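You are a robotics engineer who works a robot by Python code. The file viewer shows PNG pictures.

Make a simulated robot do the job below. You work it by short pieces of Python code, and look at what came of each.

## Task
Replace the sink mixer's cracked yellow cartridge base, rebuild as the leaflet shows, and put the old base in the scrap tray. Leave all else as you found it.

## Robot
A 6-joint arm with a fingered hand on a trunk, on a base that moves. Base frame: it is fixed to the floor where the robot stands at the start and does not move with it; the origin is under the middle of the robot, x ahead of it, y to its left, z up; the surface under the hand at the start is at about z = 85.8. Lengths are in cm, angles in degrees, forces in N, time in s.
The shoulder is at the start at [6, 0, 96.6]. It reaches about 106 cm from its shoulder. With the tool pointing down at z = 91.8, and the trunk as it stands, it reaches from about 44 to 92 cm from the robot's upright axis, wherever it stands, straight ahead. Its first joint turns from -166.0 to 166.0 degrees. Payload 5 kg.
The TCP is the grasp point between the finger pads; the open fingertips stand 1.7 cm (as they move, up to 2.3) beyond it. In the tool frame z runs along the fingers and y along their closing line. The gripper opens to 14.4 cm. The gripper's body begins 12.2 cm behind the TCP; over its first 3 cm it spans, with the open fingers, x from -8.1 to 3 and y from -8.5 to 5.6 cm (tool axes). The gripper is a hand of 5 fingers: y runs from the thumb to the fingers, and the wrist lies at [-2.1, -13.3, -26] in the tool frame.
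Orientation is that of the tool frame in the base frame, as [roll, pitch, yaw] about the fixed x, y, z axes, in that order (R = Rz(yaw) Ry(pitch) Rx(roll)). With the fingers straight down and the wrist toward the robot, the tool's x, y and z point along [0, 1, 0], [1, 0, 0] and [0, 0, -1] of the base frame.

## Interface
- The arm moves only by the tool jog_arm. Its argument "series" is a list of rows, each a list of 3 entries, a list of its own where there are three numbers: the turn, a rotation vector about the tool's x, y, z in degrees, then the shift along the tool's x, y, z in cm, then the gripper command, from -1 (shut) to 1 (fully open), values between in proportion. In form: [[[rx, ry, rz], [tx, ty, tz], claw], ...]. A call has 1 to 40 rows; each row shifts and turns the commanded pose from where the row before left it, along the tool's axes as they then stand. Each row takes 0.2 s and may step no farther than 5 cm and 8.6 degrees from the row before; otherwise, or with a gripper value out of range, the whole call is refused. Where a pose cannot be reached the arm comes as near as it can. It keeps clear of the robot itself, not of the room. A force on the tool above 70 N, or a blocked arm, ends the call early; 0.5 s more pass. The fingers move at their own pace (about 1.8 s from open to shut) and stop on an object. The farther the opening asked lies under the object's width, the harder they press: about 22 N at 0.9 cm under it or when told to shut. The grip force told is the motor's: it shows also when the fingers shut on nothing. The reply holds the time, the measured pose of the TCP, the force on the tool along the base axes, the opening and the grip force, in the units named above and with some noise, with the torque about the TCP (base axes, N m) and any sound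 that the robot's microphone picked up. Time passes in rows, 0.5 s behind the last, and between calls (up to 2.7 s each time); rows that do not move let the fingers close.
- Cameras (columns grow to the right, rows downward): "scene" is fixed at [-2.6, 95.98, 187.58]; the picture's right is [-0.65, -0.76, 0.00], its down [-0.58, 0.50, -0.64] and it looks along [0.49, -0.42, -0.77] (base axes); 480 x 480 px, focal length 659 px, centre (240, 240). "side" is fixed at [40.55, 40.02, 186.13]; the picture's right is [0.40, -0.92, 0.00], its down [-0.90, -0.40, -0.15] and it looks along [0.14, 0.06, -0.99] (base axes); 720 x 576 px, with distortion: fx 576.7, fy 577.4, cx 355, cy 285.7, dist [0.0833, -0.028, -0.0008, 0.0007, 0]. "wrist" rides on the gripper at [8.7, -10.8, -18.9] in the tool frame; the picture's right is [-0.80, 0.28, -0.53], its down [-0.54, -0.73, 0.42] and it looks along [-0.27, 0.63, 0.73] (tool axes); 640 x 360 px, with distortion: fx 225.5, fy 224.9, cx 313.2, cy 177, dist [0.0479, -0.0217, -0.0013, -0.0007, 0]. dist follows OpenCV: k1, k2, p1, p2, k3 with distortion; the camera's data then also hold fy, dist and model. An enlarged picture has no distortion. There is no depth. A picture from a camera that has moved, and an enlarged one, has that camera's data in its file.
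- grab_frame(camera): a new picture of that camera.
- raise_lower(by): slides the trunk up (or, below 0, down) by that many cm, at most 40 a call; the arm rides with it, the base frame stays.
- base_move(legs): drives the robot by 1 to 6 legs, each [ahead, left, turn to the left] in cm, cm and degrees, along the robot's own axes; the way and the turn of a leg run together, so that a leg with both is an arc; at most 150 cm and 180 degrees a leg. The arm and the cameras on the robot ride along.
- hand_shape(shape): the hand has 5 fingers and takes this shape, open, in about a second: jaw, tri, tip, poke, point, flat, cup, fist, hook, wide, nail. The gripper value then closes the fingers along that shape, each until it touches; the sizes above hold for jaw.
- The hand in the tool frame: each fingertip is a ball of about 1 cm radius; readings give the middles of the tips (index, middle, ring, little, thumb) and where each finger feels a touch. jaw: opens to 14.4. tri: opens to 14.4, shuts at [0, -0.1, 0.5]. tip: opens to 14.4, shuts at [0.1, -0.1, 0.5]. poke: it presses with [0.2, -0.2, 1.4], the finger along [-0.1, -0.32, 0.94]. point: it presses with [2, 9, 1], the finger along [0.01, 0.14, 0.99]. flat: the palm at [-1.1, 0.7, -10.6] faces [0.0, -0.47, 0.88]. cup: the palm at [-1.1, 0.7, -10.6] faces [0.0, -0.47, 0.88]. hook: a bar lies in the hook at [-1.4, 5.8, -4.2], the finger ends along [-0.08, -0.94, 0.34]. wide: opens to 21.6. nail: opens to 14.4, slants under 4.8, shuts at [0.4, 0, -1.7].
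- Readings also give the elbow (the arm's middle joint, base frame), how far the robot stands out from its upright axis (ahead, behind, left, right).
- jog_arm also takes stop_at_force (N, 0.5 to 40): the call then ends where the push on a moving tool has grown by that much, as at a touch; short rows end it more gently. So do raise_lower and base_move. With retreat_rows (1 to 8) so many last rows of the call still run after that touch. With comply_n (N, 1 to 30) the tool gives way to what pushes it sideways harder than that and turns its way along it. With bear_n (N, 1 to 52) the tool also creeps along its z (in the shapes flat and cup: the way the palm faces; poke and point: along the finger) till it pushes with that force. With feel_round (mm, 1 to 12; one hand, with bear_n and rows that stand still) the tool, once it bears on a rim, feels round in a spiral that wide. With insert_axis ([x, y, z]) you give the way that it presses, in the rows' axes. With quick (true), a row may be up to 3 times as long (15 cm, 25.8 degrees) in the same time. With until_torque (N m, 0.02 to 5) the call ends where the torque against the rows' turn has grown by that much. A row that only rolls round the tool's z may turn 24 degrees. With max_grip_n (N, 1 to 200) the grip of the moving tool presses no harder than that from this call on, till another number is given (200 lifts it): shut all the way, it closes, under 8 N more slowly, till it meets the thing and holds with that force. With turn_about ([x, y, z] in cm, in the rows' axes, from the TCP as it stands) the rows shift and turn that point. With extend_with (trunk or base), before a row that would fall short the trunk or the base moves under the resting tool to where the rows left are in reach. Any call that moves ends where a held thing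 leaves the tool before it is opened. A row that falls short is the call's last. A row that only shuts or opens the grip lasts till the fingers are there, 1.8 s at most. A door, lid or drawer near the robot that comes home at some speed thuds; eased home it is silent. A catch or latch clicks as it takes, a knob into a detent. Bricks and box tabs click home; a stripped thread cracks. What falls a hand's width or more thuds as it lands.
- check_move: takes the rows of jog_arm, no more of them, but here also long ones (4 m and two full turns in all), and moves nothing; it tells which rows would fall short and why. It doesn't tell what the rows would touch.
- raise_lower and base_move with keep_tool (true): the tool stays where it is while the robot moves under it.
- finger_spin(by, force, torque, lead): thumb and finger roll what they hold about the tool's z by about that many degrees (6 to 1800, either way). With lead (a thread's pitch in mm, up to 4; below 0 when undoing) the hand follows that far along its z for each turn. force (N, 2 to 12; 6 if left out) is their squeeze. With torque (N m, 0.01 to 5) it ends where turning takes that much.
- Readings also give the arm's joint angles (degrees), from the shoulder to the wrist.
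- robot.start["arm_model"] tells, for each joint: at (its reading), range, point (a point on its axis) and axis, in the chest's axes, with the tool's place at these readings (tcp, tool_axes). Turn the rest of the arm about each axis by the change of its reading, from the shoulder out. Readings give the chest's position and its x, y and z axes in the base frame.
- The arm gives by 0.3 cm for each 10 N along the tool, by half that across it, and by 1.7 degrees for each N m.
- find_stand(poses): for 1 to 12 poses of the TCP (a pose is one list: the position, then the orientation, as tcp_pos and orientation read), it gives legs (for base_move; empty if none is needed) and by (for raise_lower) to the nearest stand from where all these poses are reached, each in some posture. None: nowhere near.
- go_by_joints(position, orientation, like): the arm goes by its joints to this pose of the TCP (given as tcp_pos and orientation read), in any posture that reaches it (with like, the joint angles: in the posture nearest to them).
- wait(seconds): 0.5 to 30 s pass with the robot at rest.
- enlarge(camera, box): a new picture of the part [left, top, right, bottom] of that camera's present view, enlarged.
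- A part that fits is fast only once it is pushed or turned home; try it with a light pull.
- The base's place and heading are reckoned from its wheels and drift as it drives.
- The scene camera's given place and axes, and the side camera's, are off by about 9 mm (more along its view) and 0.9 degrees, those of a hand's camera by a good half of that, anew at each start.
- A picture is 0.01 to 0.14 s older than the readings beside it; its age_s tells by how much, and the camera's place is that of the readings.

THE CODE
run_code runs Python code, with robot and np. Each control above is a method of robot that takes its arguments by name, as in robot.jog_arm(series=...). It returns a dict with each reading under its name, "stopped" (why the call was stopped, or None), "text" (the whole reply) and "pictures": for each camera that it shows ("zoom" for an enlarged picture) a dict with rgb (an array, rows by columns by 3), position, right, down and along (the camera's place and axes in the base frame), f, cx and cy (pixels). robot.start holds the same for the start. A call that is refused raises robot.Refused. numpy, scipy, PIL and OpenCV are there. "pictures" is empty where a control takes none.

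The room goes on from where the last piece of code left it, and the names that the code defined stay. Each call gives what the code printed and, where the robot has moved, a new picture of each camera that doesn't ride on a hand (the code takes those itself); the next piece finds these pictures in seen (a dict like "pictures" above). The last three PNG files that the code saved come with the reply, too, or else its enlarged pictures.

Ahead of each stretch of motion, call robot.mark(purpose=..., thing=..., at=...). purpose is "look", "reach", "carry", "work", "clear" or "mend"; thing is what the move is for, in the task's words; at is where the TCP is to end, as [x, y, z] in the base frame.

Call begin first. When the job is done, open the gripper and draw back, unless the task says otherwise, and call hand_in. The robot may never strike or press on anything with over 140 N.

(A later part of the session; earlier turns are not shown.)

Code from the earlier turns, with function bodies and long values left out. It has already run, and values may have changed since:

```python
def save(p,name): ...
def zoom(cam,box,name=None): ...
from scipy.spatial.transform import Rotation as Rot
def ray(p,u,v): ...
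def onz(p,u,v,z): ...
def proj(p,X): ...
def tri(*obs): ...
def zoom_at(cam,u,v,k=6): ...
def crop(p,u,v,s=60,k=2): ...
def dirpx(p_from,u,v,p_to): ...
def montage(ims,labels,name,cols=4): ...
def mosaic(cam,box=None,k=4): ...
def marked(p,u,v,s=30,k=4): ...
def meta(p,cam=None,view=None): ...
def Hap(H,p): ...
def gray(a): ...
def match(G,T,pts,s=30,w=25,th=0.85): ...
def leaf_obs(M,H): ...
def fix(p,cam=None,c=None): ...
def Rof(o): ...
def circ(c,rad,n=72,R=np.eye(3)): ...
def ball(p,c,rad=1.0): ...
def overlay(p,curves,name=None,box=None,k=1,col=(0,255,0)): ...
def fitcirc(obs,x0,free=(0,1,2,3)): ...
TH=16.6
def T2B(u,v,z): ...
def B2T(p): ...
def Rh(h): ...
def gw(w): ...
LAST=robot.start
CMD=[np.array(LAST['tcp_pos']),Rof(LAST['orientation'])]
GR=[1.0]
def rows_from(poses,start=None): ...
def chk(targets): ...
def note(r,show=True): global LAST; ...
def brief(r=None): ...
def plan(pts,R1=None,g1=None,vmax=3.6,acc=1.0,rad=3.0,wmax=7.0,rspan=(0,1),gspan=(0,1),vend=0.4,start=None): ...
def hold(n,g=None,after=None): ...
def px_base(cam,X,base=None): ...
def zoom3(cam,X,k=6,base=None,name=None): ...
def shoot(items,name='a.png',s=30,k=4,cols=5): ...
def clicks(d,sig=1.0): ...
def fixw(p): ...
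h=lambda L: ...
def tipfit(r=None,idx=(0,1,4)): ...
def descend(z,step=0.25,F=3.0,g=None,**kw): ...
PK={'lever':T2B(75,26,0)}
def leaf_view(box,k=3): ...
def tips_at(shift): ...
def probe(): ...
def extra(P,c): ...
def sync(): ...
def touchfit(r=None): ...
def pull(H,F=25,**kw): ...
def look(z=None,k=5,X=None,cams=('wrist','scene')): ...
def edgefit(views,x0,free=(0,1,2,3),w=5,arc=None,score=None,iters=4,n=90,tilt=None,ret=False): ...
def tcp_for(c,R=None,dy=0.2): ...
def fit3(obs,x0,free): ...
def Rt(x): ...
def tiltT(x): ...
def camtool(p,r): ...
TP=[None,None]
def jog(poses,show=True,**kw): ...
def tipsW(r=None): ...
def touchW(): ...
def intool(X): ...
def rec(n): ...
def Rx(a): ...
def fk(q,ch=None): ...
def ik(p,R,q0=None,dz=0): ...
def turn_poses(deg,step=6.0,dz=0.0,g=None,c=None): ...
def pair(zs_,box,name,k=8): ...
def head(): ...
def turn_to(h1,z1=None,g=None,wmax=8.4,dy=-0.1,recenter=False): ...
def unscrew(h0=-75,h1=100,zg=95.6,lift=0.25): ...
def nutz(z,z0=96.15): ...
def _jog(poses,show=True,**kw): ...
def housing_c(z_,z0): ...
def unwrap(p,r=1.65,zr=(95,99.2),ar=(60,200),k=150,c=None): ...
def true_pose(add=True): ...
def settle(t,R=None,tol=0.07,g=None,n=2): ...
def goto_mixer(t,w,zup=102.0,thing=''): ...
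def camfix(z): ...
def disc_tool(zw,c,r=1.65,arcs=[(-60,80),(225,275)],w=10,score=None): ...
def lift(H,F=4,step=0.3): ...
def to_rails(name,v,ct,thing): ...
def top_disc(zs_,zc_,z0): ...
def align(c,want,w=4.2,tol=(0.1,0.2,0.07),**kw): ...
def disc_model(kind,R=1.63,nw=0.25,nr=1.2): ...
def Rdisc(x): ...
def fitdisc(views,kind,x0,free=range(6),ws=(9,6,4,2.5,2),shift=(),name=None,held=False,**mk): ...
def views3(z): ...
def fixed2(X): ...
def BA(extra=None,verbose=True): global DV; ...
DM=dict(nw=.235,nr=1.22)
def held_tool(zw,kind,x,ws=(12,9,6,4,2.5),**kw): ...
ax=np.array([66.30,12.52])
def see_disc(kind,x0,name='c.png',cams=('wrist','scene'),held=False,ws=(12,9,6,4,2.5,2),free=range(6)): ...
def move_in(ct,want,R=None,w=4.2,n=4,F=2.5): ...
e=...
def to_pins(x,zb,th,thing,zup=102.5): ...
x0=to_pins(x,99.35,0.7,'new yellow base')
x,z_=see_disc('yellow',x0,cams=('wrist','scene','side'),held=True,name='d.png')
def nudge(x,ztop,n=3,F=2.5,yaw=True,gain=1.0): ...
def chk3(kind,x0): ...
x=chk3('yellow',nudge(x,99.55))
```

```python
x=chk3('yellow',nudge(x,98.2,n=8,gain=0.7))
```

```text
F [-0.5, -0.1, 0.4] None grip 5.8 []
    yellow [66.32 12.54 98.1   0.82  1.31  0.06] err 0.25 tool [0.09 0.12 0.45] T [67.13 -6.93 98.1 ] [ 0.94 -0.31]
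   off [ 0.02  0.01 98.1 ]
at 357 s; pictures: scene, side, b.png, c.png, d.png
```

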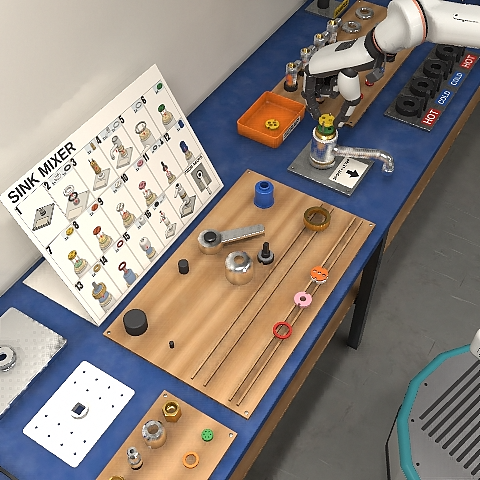

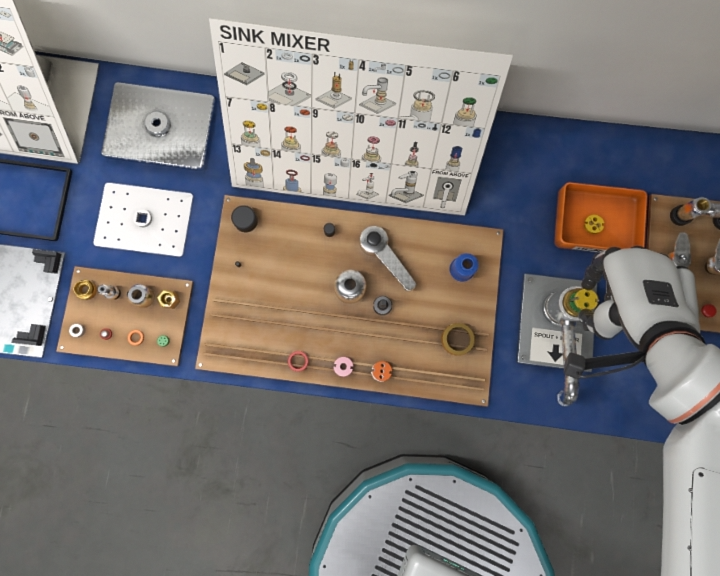

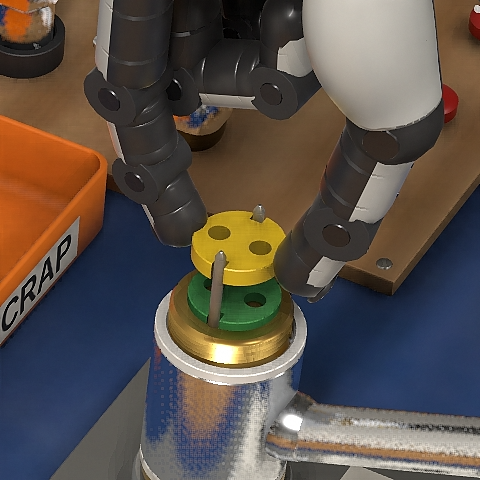

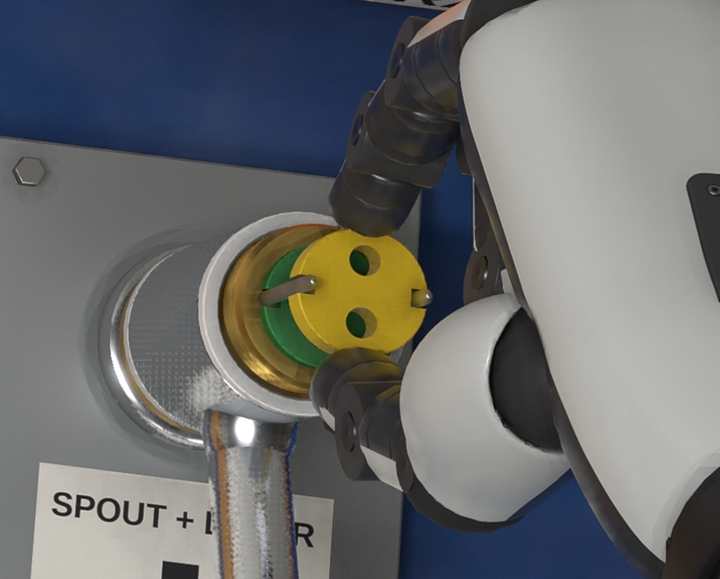

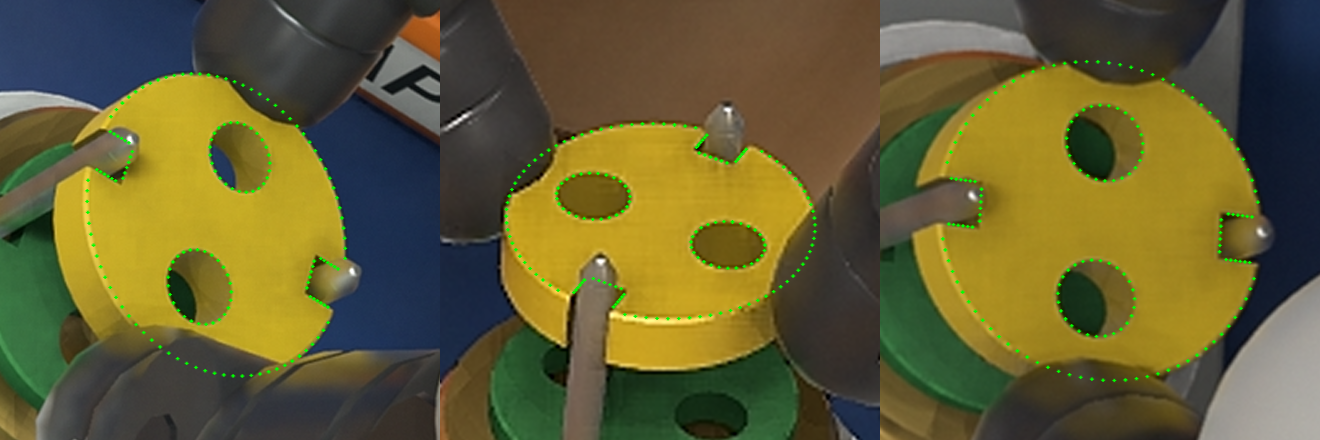

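```python
x0=nudge(x,96.2,n=11,gain=0.7,F=2.5); x0[2]=max(x0[2],96.46)
x=chk3('yellow',x0)
```

```text
command moved by [-0.01  0.03  0.33] 0.03
   F [0.8, 1.2, -0.6] stopped in row 11: the force on the tool changed by as much as was asked; the commanded pose now lies on the row's line, as far along as the tool got grip 5.8 []
    yellow [66.29 12.5  96.46  0.72  0.03  0.23] err 0.26 tool [0.11 0.05 0.47] T [67.1  -6.96 96.46] [ 1.44 -1.71]
   off [-0.02 -0.02 96.46]
at 360 s; pictures: scene, side, b.png, c.png, d.png
```

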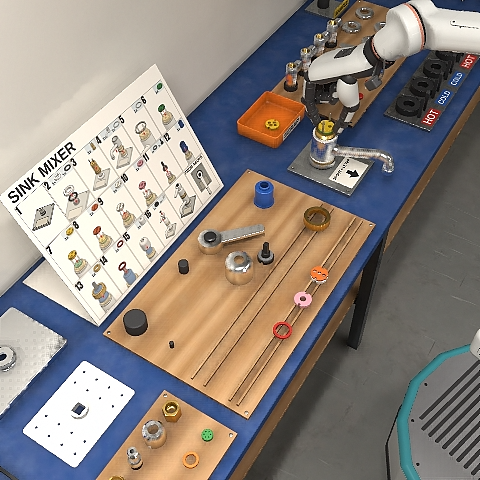

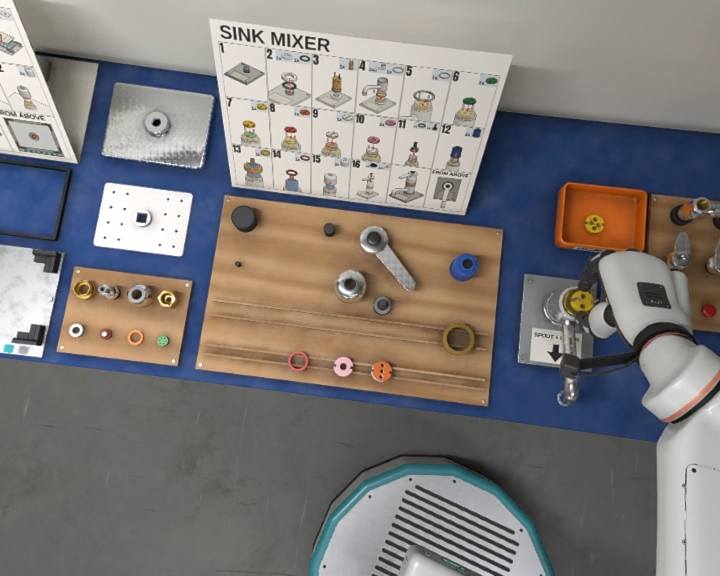

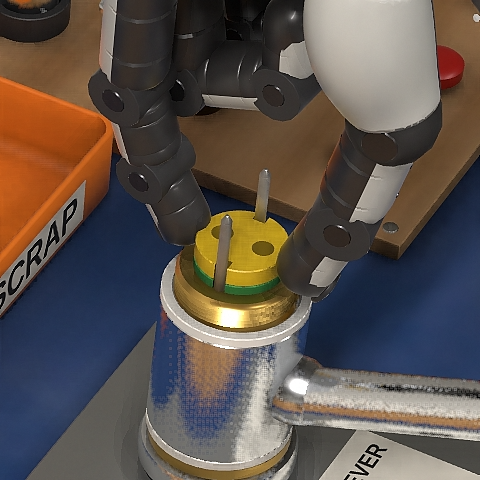

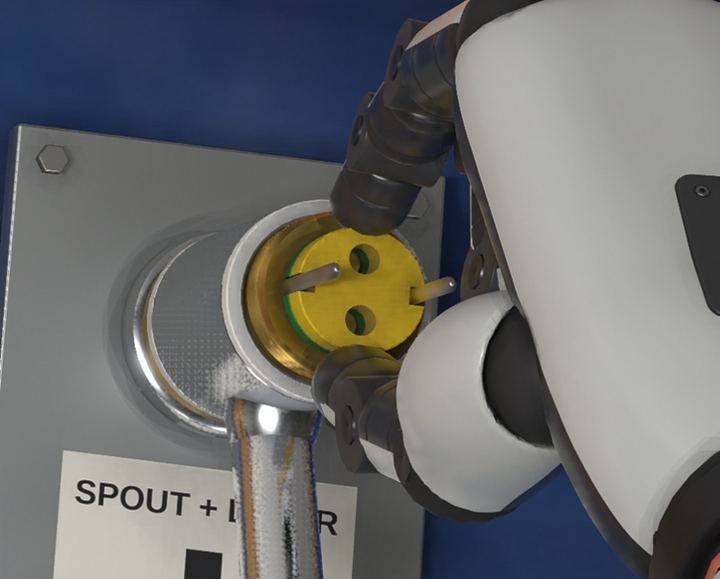

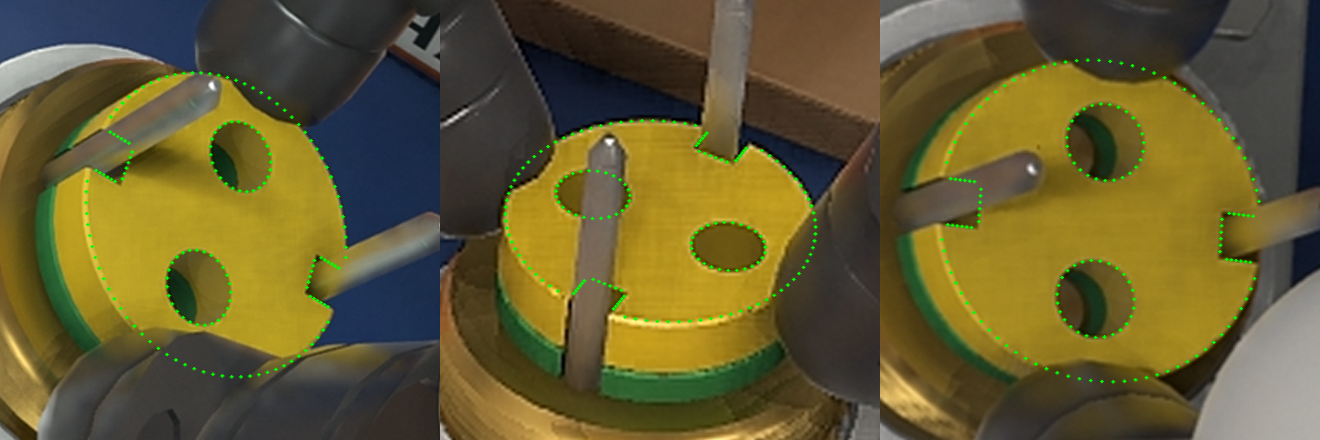

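```python
PARK={}
for k,g in (('orange',[44.22,36.1,87.5]),('pink',list(PK['pink'][:2]+[.03,.15])+[87.05]),('red',list(PK['red'][:2]+[-.03,.25])+[86.9])):
    PARK[k],e,_=fitdisc(fixed2(np.array(g)),k,g,ws=(12,9,6,4,2.5,2),name=k+'.png',free=range(6) if k!='red' else range(5),**DM); print(k,PARK[k],e,B2T(PARK[k][:3]))
def release(thing,ws=(3.3,4.0,4.8)):
    robot.mark(purpose='clear',thing=thing,at=(CMD[0]+[0,0,5]).tolist())
    jog([(CMD[0],CMD[1],gw(w)) for w in ws],show=False)
def goto_park(t,R,w,thing,above=1.1,zup=102.0):
    robot.mark(purpose='reach',thing=thing,at=list(map(float,t))); a=B2T(t)
    jog(plan([[CMD[0][0],CMD[0][1],zup],T2B(a[0]+0.55*(67-a[0]),min(6,a[1]-5),zup),[t[0],t[1],t[2]+8],np.array(t)+[0,0,above]],R,gw(w),rad=[2.5,5,4],gspan=(0.2,0.7),acc=0.8,vend=0.3),show=False)
release('new yellow base')
xo=PARK['orange'].copy(); xo[3:5]=0; Ro=Rh(TH+xo[5]); want=np.array([0.05,0.05,0.56])
goto_park(xo[:3]-Ro@want,Ro,4.8,'orange disc')
z_=look(X=xo[:3],k=6,cams=('wrist',)); ct,e=held_tool(z_[0],'orange',xo); print(ct,e,intool(xo[:3]))
move_in(ct,want)
z_=look(X=xo[:3],k=6,cams=('wrist','scene')); ct,e=held_tool(z_[0],'orange',xo); print(ct,e,intool(xo[:3]))
```

```text
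orange [44.15 36.16 87.51 -0.89 -0.26 -1.06] 0.44 [52.64 22.04 87.51]
pink [42.2  42.43 87.09 -0.88 -0.42 -0.32] 0.26 [52.56 28.61 87.09]
red [39.9  49.86 86.94  0.15 -1.15  0.  ] 0.63 [52.48 36.38 86.94]
[-0.15  0.12  1.64] 0.72 [-0.17  0.08  1.65]
[0.28 0.02 0.44] 0.6 [ 0.3  -0.04  0.49]
at 368 s; pictures: scene, side, red.png, a.png, b.png
```

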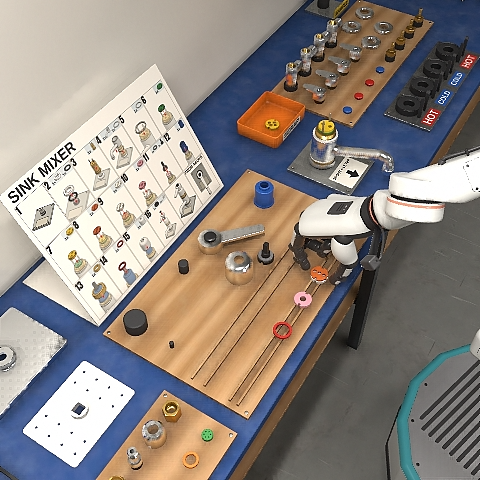

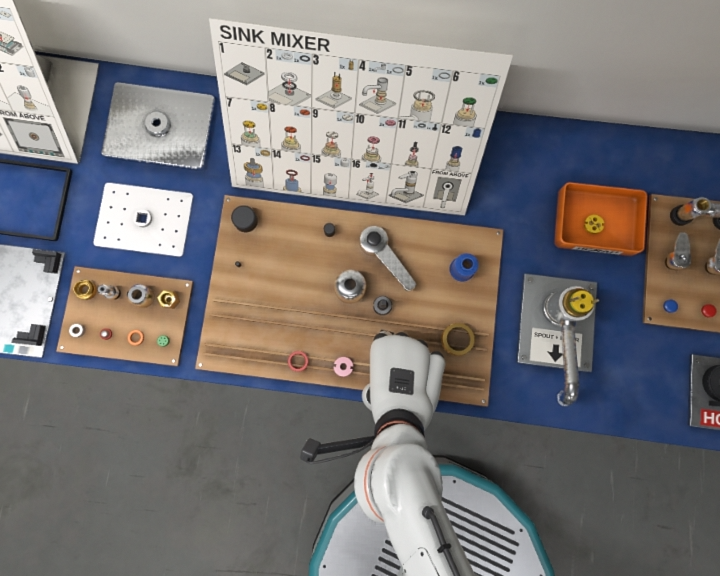

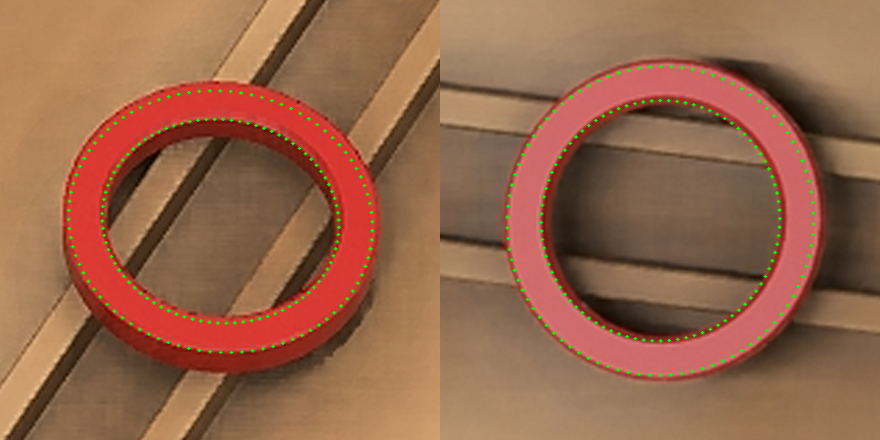

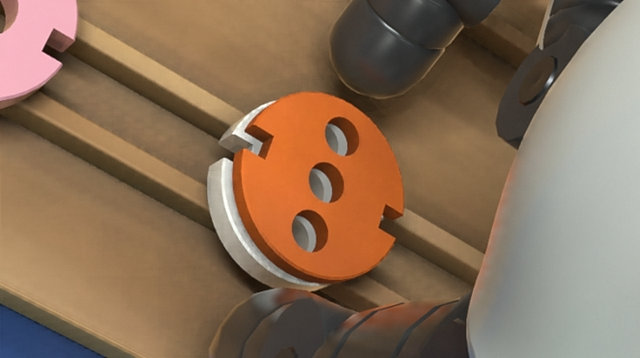

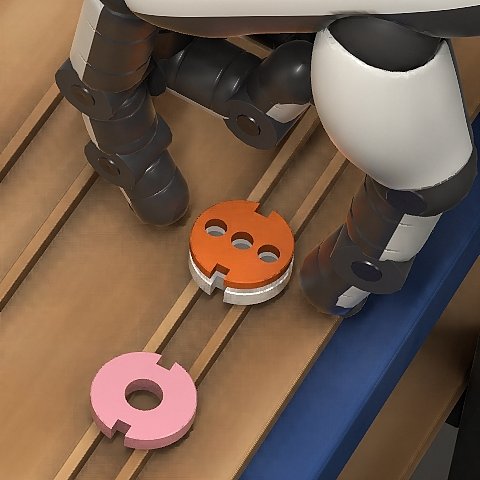

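```python
def trim(kind,xd,want,tol=(0.12,0.25,0.08),ct=None,w=4.0):
    for i in range(3):
        if ct is None:
            z=look(X=xd[:3],k=6,cams=('wrist',)); ct,e=held_tool(z[0],kind,xd); print('   in tool',ct,e,intool(xd[:3]))
        if (np.abs(ct-want)<=tol).all() or i==2: return ct
        jog([(CMD[0]+0.85*TP[1]@(ct-want),CMD[1],gw(w))],show=False); ct=None
def pinch_lift(kind,xd,thing,grip=5,zt=0.55):
    jog(hold(4,-1),max_grip_n=grip,show=False); print('   touch',LAST.get('touch'),LAST['grip_width'],LAST['grip_force'],LAST.get('mean force'))
    robot.mark(purpose='carry',thing=thing,at=[*ax,98.0])
    jog([(CMD[0]+[0,0,d],CMD[1],-1) for d in (0.15,0.4,0.8,1.4)],show=False)
    t=LAST.get('touch'); print('   touch',t,LAST['grip_width'],LAST['grip_force'],LAST['stopped'])
    z=look(X=TP[0]-[0,0,.5],k=6,cams=('wrist','scene'))
    x,e,_=fitdisc([camfix(z[0])],kind,[*(TP[0]+TP[1]@[0.05,0.05,zt]),0,0,xd[5]],free=(0,1,3,4,5) if kind!='red' else (0,1,3,4),held=True,name='c.png',ws=(12,9,6,4,2.5,2),**DM); print('   held',x,e,intool(x[:3]))
    return x
ct=trim('orange',xo,want,ct=ct)
x=pinch_lift('orange',xo,'orange disc',grip=4.5,zt=ct[2])
```

```text
in tool [0.05 0.03 0.64] 0.73 [0.02 0.06 0.61]
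   touch [[0.06, 1.58, 0.55], None, None, None, [0.08, -1.68, 0.7]] 2.89 3.9 [0.11, -0.13, 0.56]
   touch [[0.08, 1.58, 0.59], None, None, None, [-0.03, -1.69, 0.76]] 2.85 4.2 None
   held [44.   36.15 88.94 -0.21 -2.56 -0.63] 0.5 [ 0.11 -0.01  0.64]
at 371 s; pictures: scene, side, a.png, b.png, c.png
```

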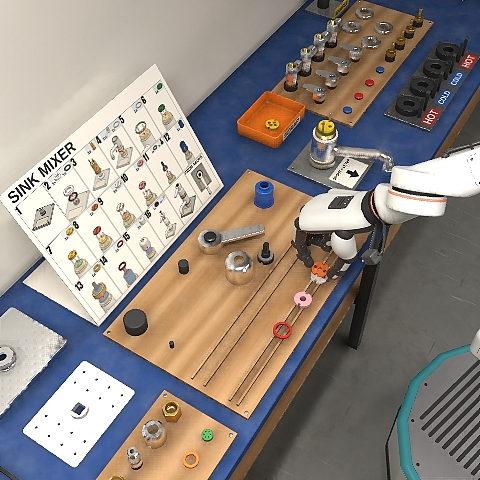

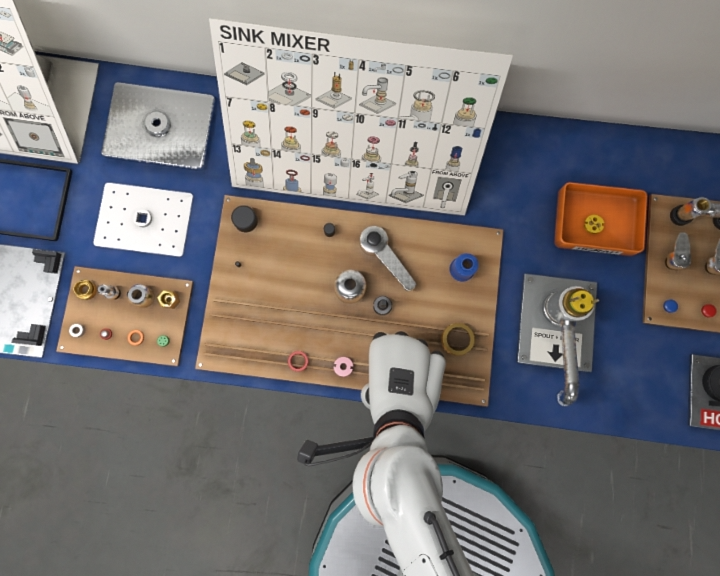

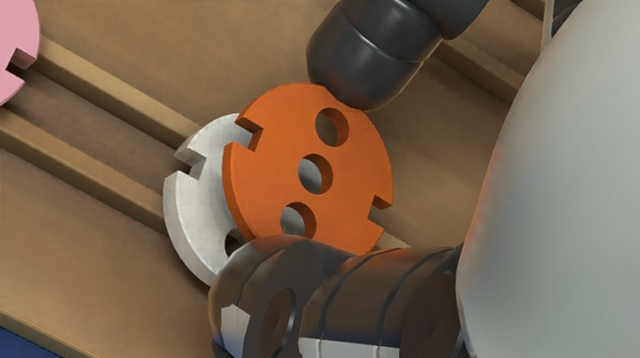

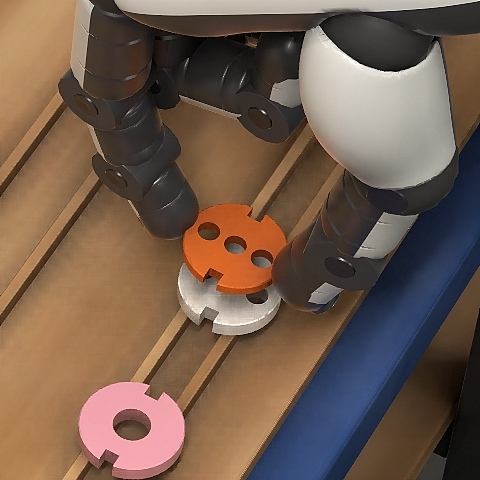

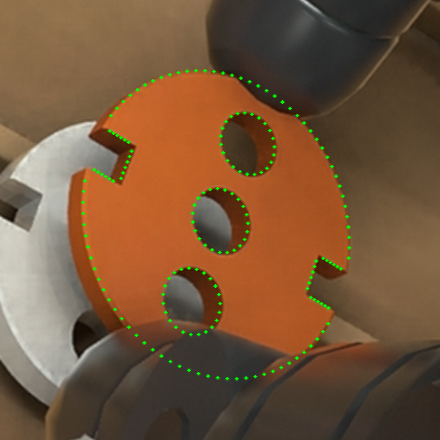

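```python
x0=to_pins(x,99.3,0.4,'orange disc')
x=chk3('orange',x0)
```

```text
t 376.0 tcp [66.49, 12.41, 100.3] ori [-179.9, 0.5, 106.3] F [-1.3, 1.0, -0.7] M [0.01, -0.03, -0.03] w 2.86 gf 4.7 stop None
    fingertips: [[-0.06, 2.52, 0.64], [-1.22, -0.46, -7.94], [-3.59, -0.84, -8.99], [-5.17, -0.96, -9.69], [0.06, -2.58, 0.39]]
    touch: [[0.0, 1.73, 0.67], -, -, -, [0.11, -1.59, 0.7]]
    joint angles: [-7.8, 6.2, 0.0, 96.0, -5.3, 48.1, -25.1]
    joints allow a turn about the tool's z of: [120.0, -100.0]
    cmd [ 66.35  12.42 100.34] true [ 66.49  12.4  100.3 ] dT [ 0.13 -0.06 -0.04] drot [-0.45  0.12  0.07]
    orange [66.55 12.42 99.67  0.24 -0.8  -1.08] err 0.33 tool [0.01 0.07 0.63] T [67.33 -7.11 99.67] [-4.94 -2.98]
   off [ 0.21 -0.17 99.67]
at 376 s; pictures: scene, side, b.png, c.png, d.png
```

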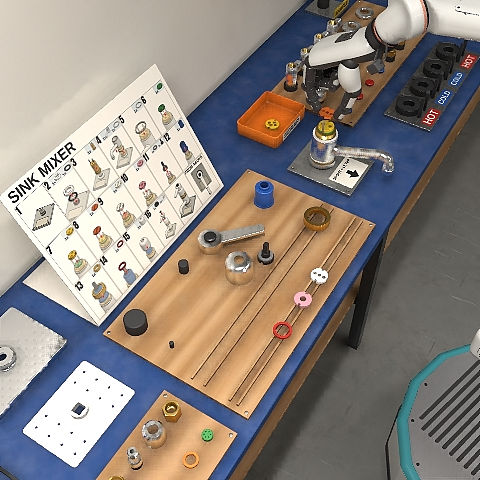

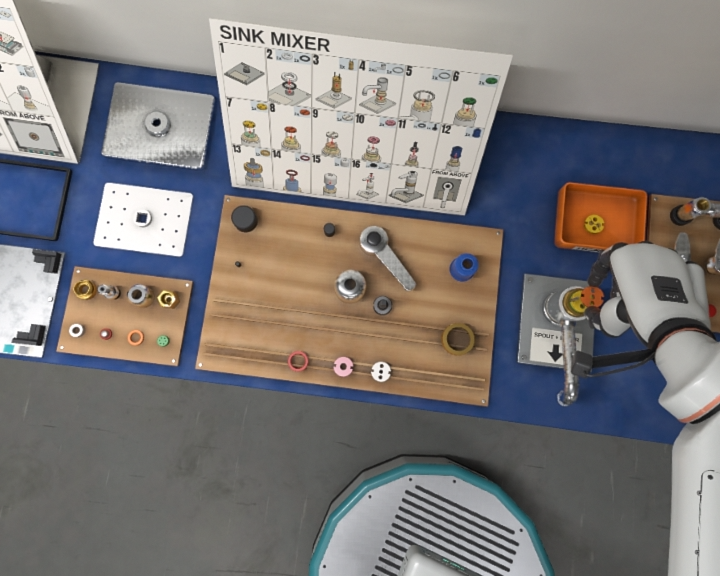

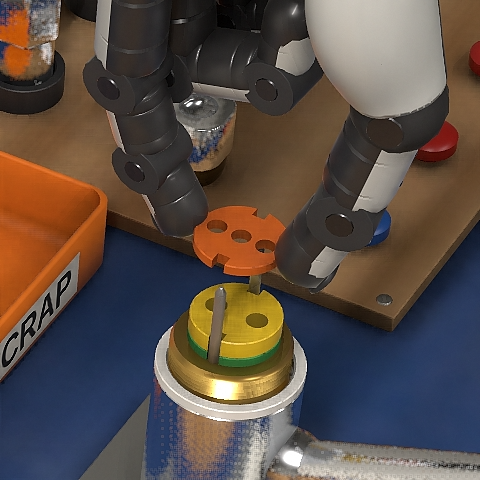

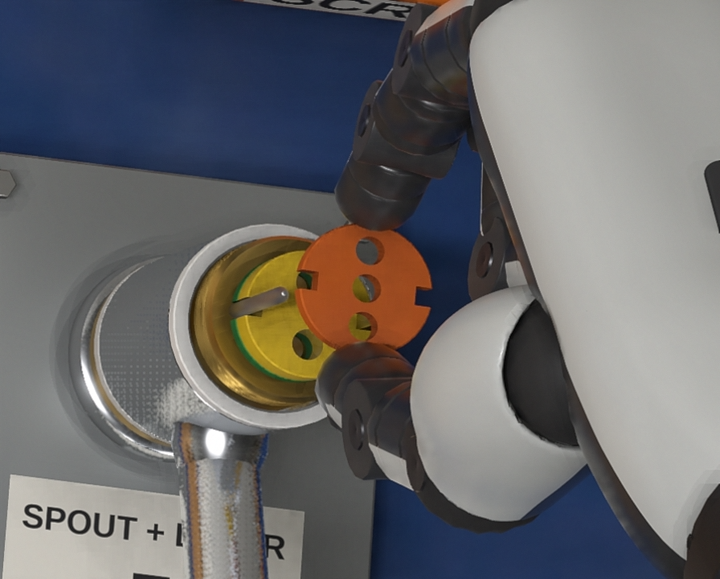

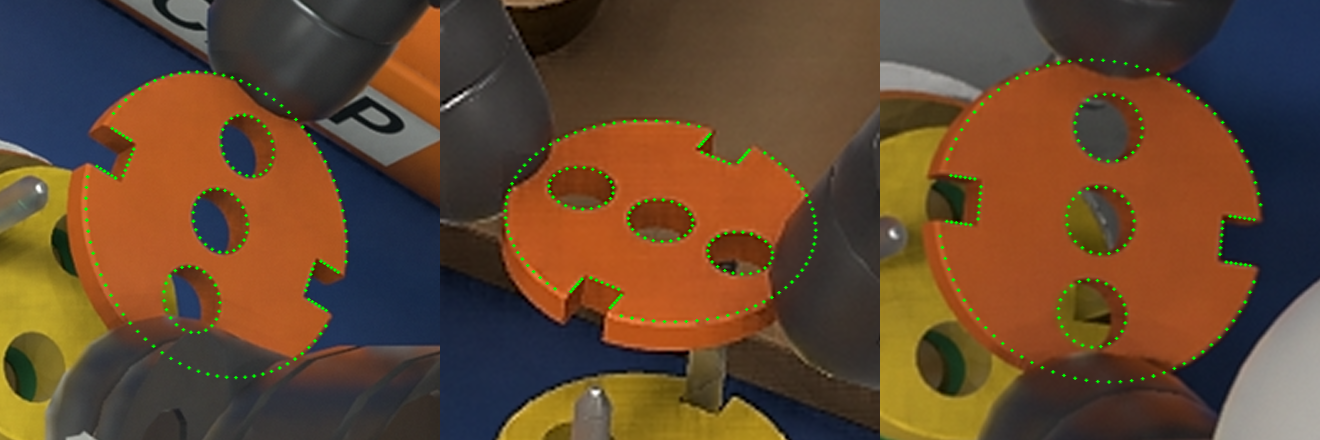

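```python
def seat(kind,x,th,ztop,thing):
    robot.mark(purpose='work',thing=thing,at=[*ax,ztop+0.55])
    for i in range(3):
        if i and np.abs(B2T(np.r_[x[:2]-ax,0])).max()<0.075 and abs(x[5])<2: break
        x=chk3(kind,nudge(x,(99.0-0.05*i)+th,n=2 if i else 3,gain=0.85))
    else:
        if np.abs(B2T(np.r_[x[:2]-ax,0])).max()>0.1: print('not aligned'); return x
    zm=98.0+th*0.5
    if zm>ztop+0.5:
        x=chk3(kind,nudge(x,zm,n=6,gain=0.7))
        if LAST['stopped'] or abs(x[3])>8 or abs(x[2]-zm)>0.3: print('look'); return x
    x0=nudge(x,ztop-0.25,n=int((x[2]-ztop+.25)/0.18)+1,gain=0.7,F=2.2); x0[2]=max(x0[2],ztop)
    return chk3(kind,x0)
x=seat('orange',x,0.4,96.86,'orange disc')
```

```text
F [0.2, 0.2, 0.5] None grip 4.5 []
    orange [66.21 12.65 99.41  0.48 -1.14 -0.15] err 0.4 tool [0.12 0.12 0.7 ] T [67.07 -6.79 99.41] [1.1  1.67]
   off [-0.04  0.15 99.41]
   F [-0.6, -0.2, 0.1] None grip 4.6 []
    orange [66.26 12.46 99.27  0.32 -0.75  0.55] err 0.31 tool [0.06 0.05 0.67] T [67.06 -6.98 99.27] [-2.57 -0.13]
   off [-0.06 -0.04 99.27]
    command moved by [ 0.02 -0.02  0.51] 0.01
   F [-0.4, 0.3, 1.4] stopped in row 5: the force on the tool changed by as much as was asked; the commanded pose now lies on the row's line, as far along as the tool got grip 4.8 []
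    orange [66.27 12.48 98.82  0.86 -1.25  0.48] err 0.38 tool [0.1  0.1  0.64] T [67.08 -6.98 98.82] [-2.55  1.78]
   off [-0.04 -0.03 98.82]
look
at 379 s; pictures: scene, side, b.png, c.png, d.png
```

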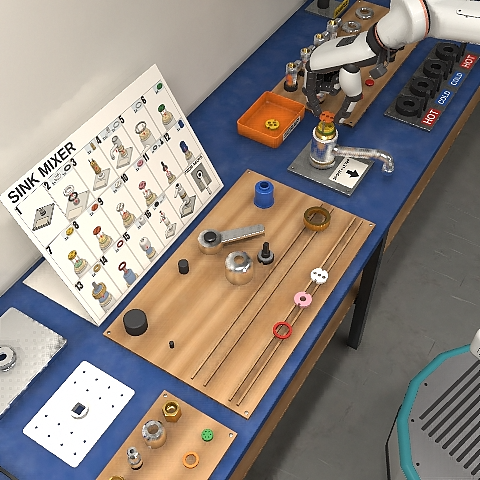

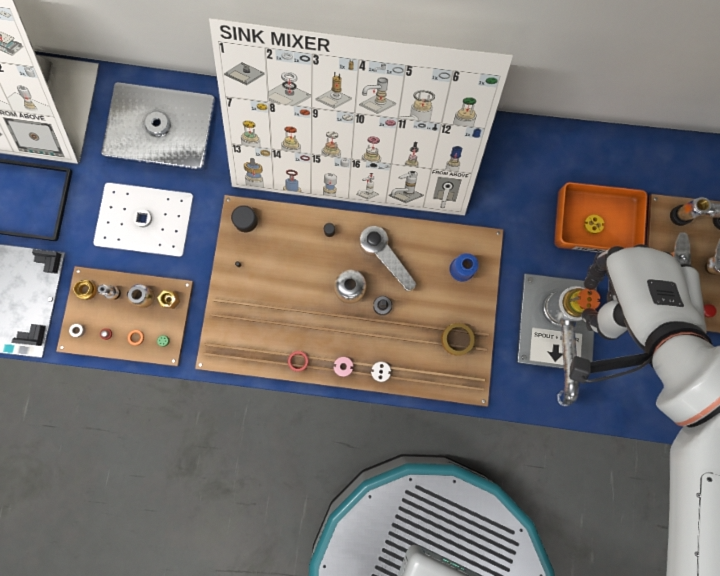

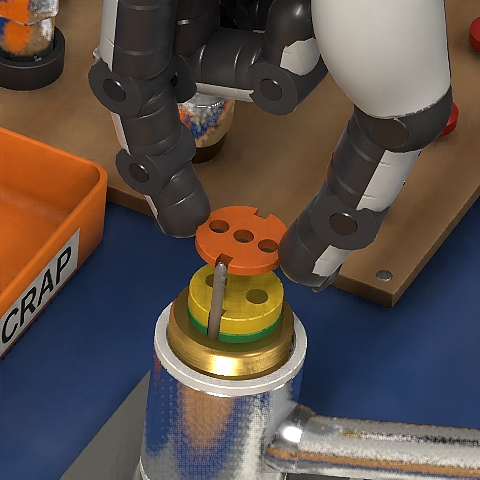

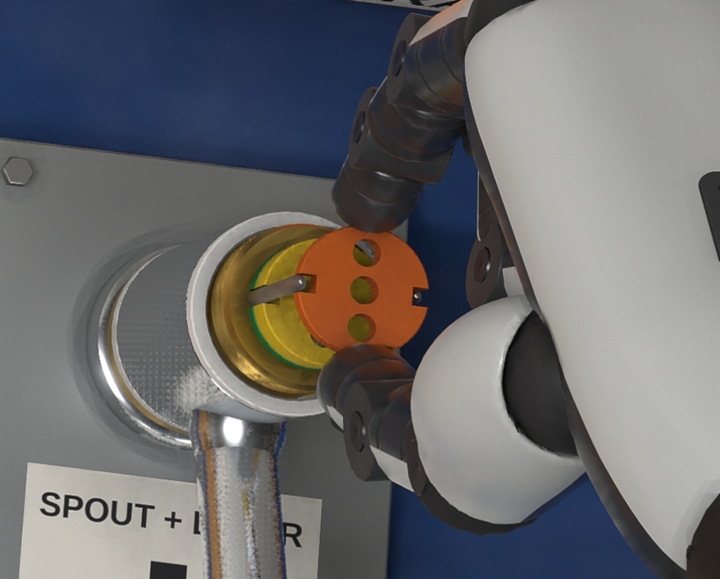

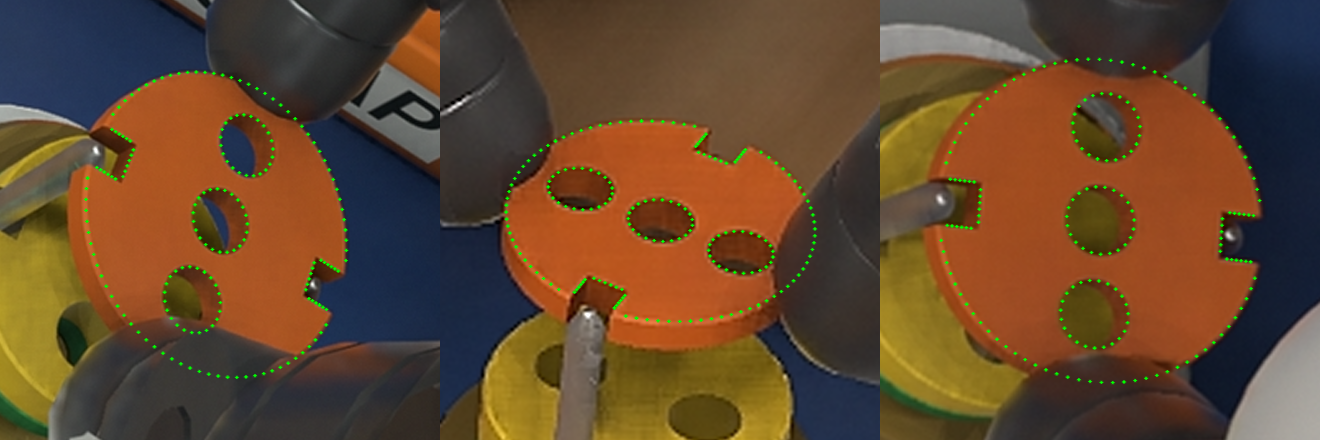

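```python
ax=np.array([66.305,12.535])
x=chk3('orange',nudge(x,98.0,n=6,gain=1.0,F=3.0))
```

```text
F [-0.6, 0.8, 0.2] None grip 4.5 []
    orange [66.32 12.57 97.92  2.05 -1.23  1.03] err 0.44 tool [0.03 0.07 0.72] T [67.14 -6.9  97.92] [-2.59 -0.87]
   off [ 0.02  0.03 97.92]
at 381 s; pictures: scene, side, b.png, c.png, d.png
```

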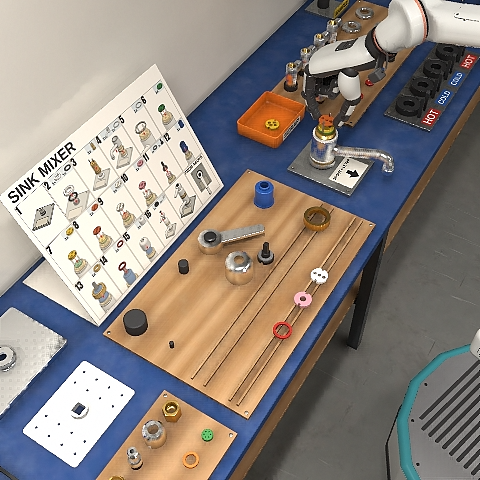

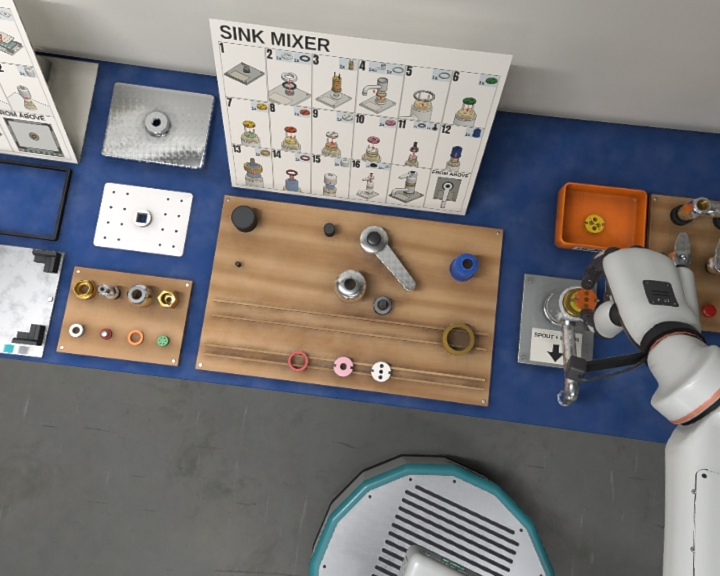

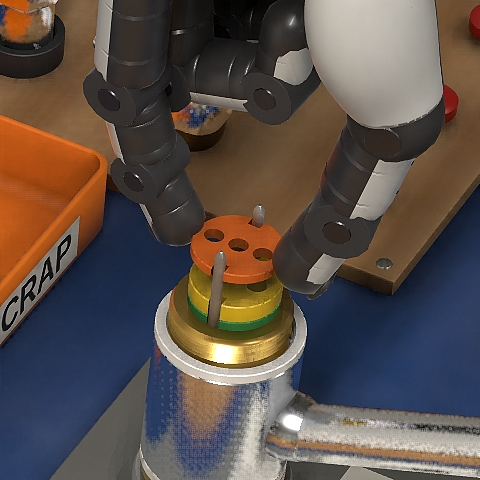

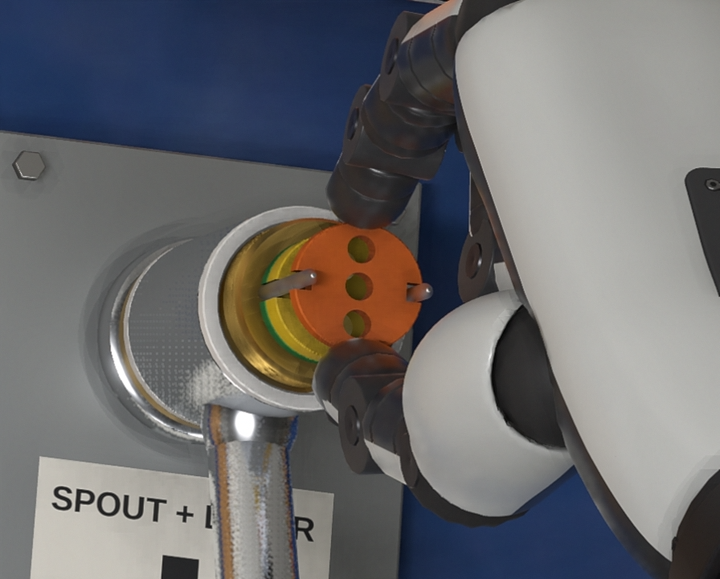

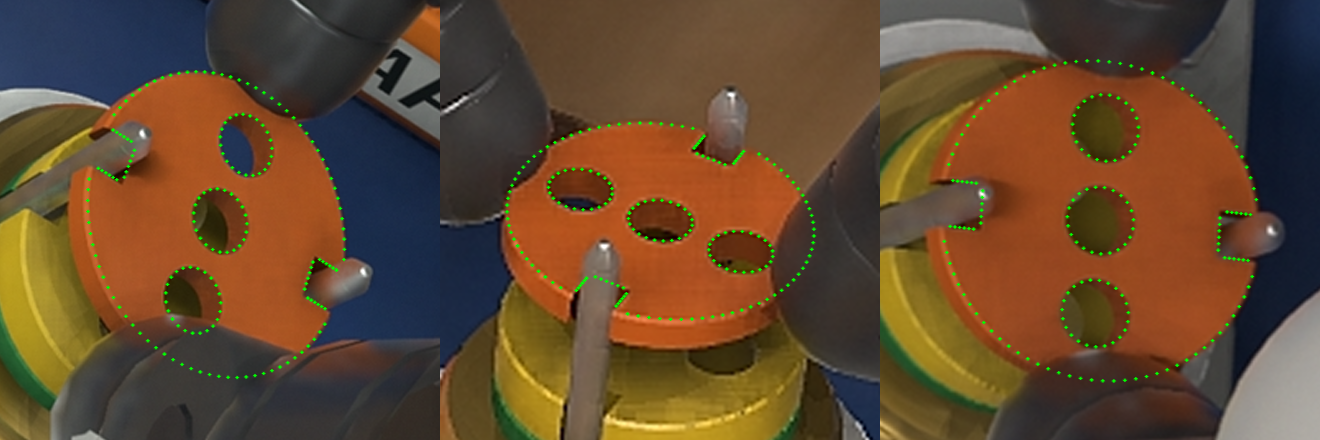

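```python
x0=nudge(x,96.75,n=7,gain=0.7,F=2.5); x0[2]=max(x0[2],96.86)
x=chk3('orange',x0)
```

```text
command moved by [0.01 0.   0.14] 0.01
   F [-0.5, 0.3, 0.8] stopped in row 7: the force on the tool changed by as much as was asked; the commanded pose now lies on the row's line, as far along as the tool got grip 3.6 []
    orange [66.33 12.52 96.94  0.69 -2.67  0.69] err 0.46 tool [0.08 0.07 0.7 ] T [67.14 -6.95 96.94] [-3.03  0.32]
   off [ 0.02 -0.02 96.94]
at 383 s; pictures: scene, side, b.png, c.png, d.png
```

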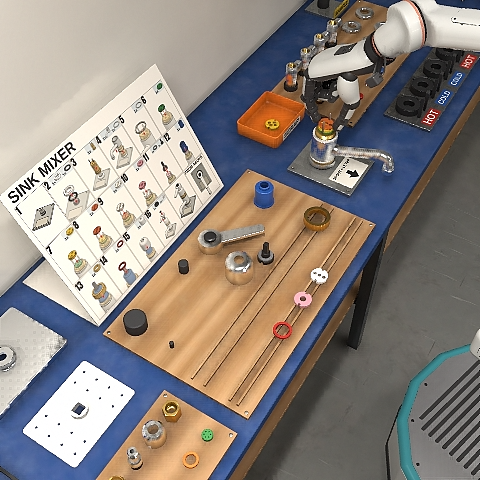

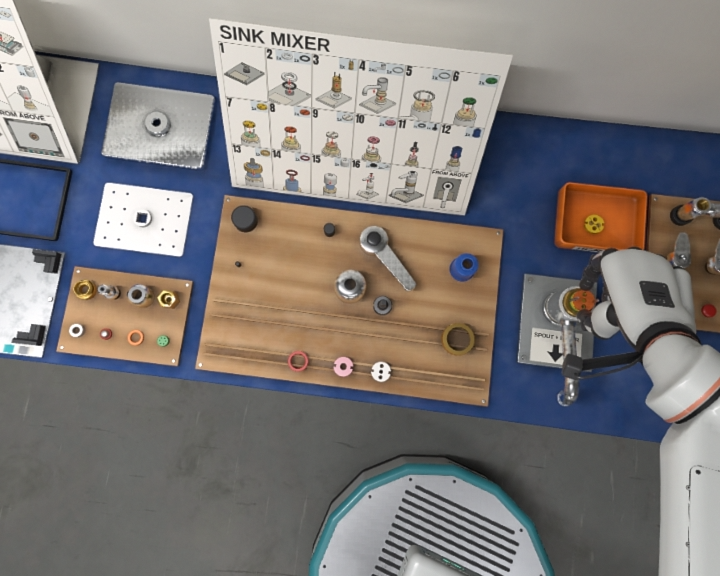

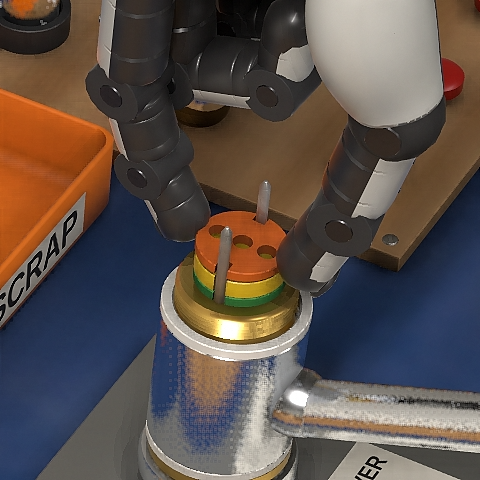

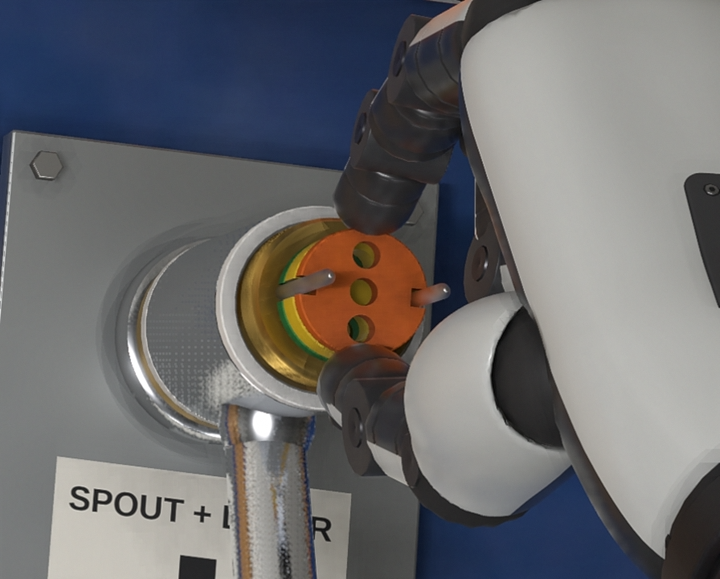

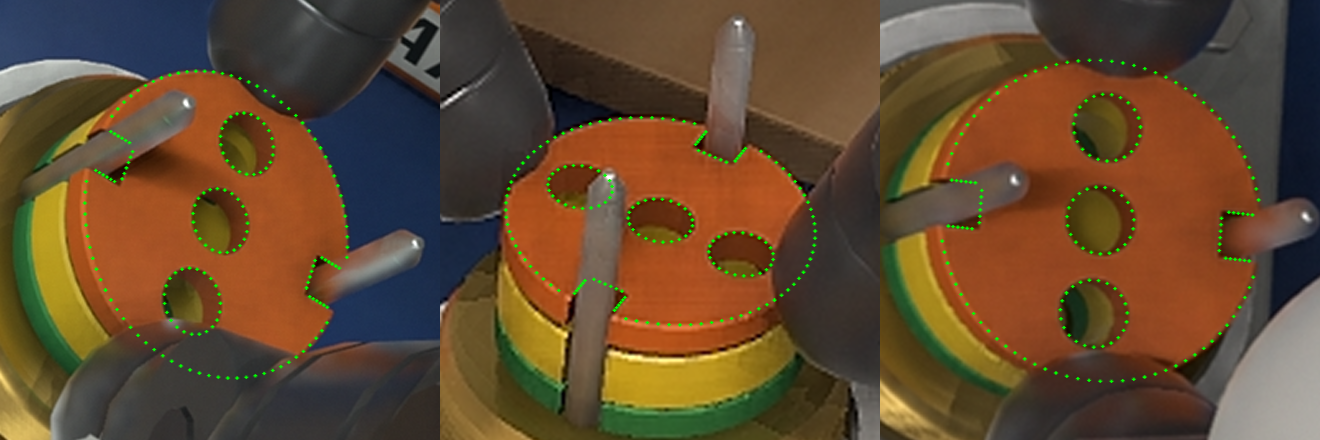

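```python
PARK['white'],e,_=fitdisc(fixed2(np.array([44.05,36.2,87.1])),'white',[44.05,36.2,87.1],ws=(12,9,6,4,2.5,2),**DM); print(PARK['white'],e)
release('orange disc')
print('seated',fitdisc(fixed2(np.array([*ax,96.9])),'orange',[*ax,96.86],name='d.png',**DM)[:2])
def fetch(kind,thing,zt=0.55):
    xd=PARK[kind].copy(); xd[3:5]=0; R=Rh(TH+xd[5]); want=np.array([0.05,0.05,zt])
    goto_park(xd[:3]-R@want,R,4.8,thing,above=0.9)
    z=look(X=xd[:3],k=6,cams=('wrist',)); ct,e=held_tool(z[0],kind,xd); print('   ',ct,e,intool(xd[:3]))
    move_in(ct,want); print('   ',LAST['stopped'],LAST.get('touch'))
    ct=trim(kind,xd,want,tol=(0.13,0.3,0.1)); return xd,ct
xd,ct=fetch('white','white disc')
```

```text
[44.   36.26 87.1  -1.01 -0.44  0.56] 0.45
seated (array([66.35, 12.53, 96.86,  0.37,  0.33,  0.38]), 0.3)
    [-0.01  0.22  1.66] 0.59 [-0.01  0.22  1.66]
    command moved by [0.   0.01 0.09] 0.02
    stopped in row 4: the force on the tool changed by as much as was asked; the commanded pose now lies on the row's line, as far along as the tool got None
   in tool [ 0.01 -0.06  0.44] 0.63 [-0.01 -0.07  0.43]
   in tool [0.1  0.01 0.48] 0.62 [ 0.2  -0.03  0.55]
at 391 s; pictures: scene, side, d.png, a.png
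```

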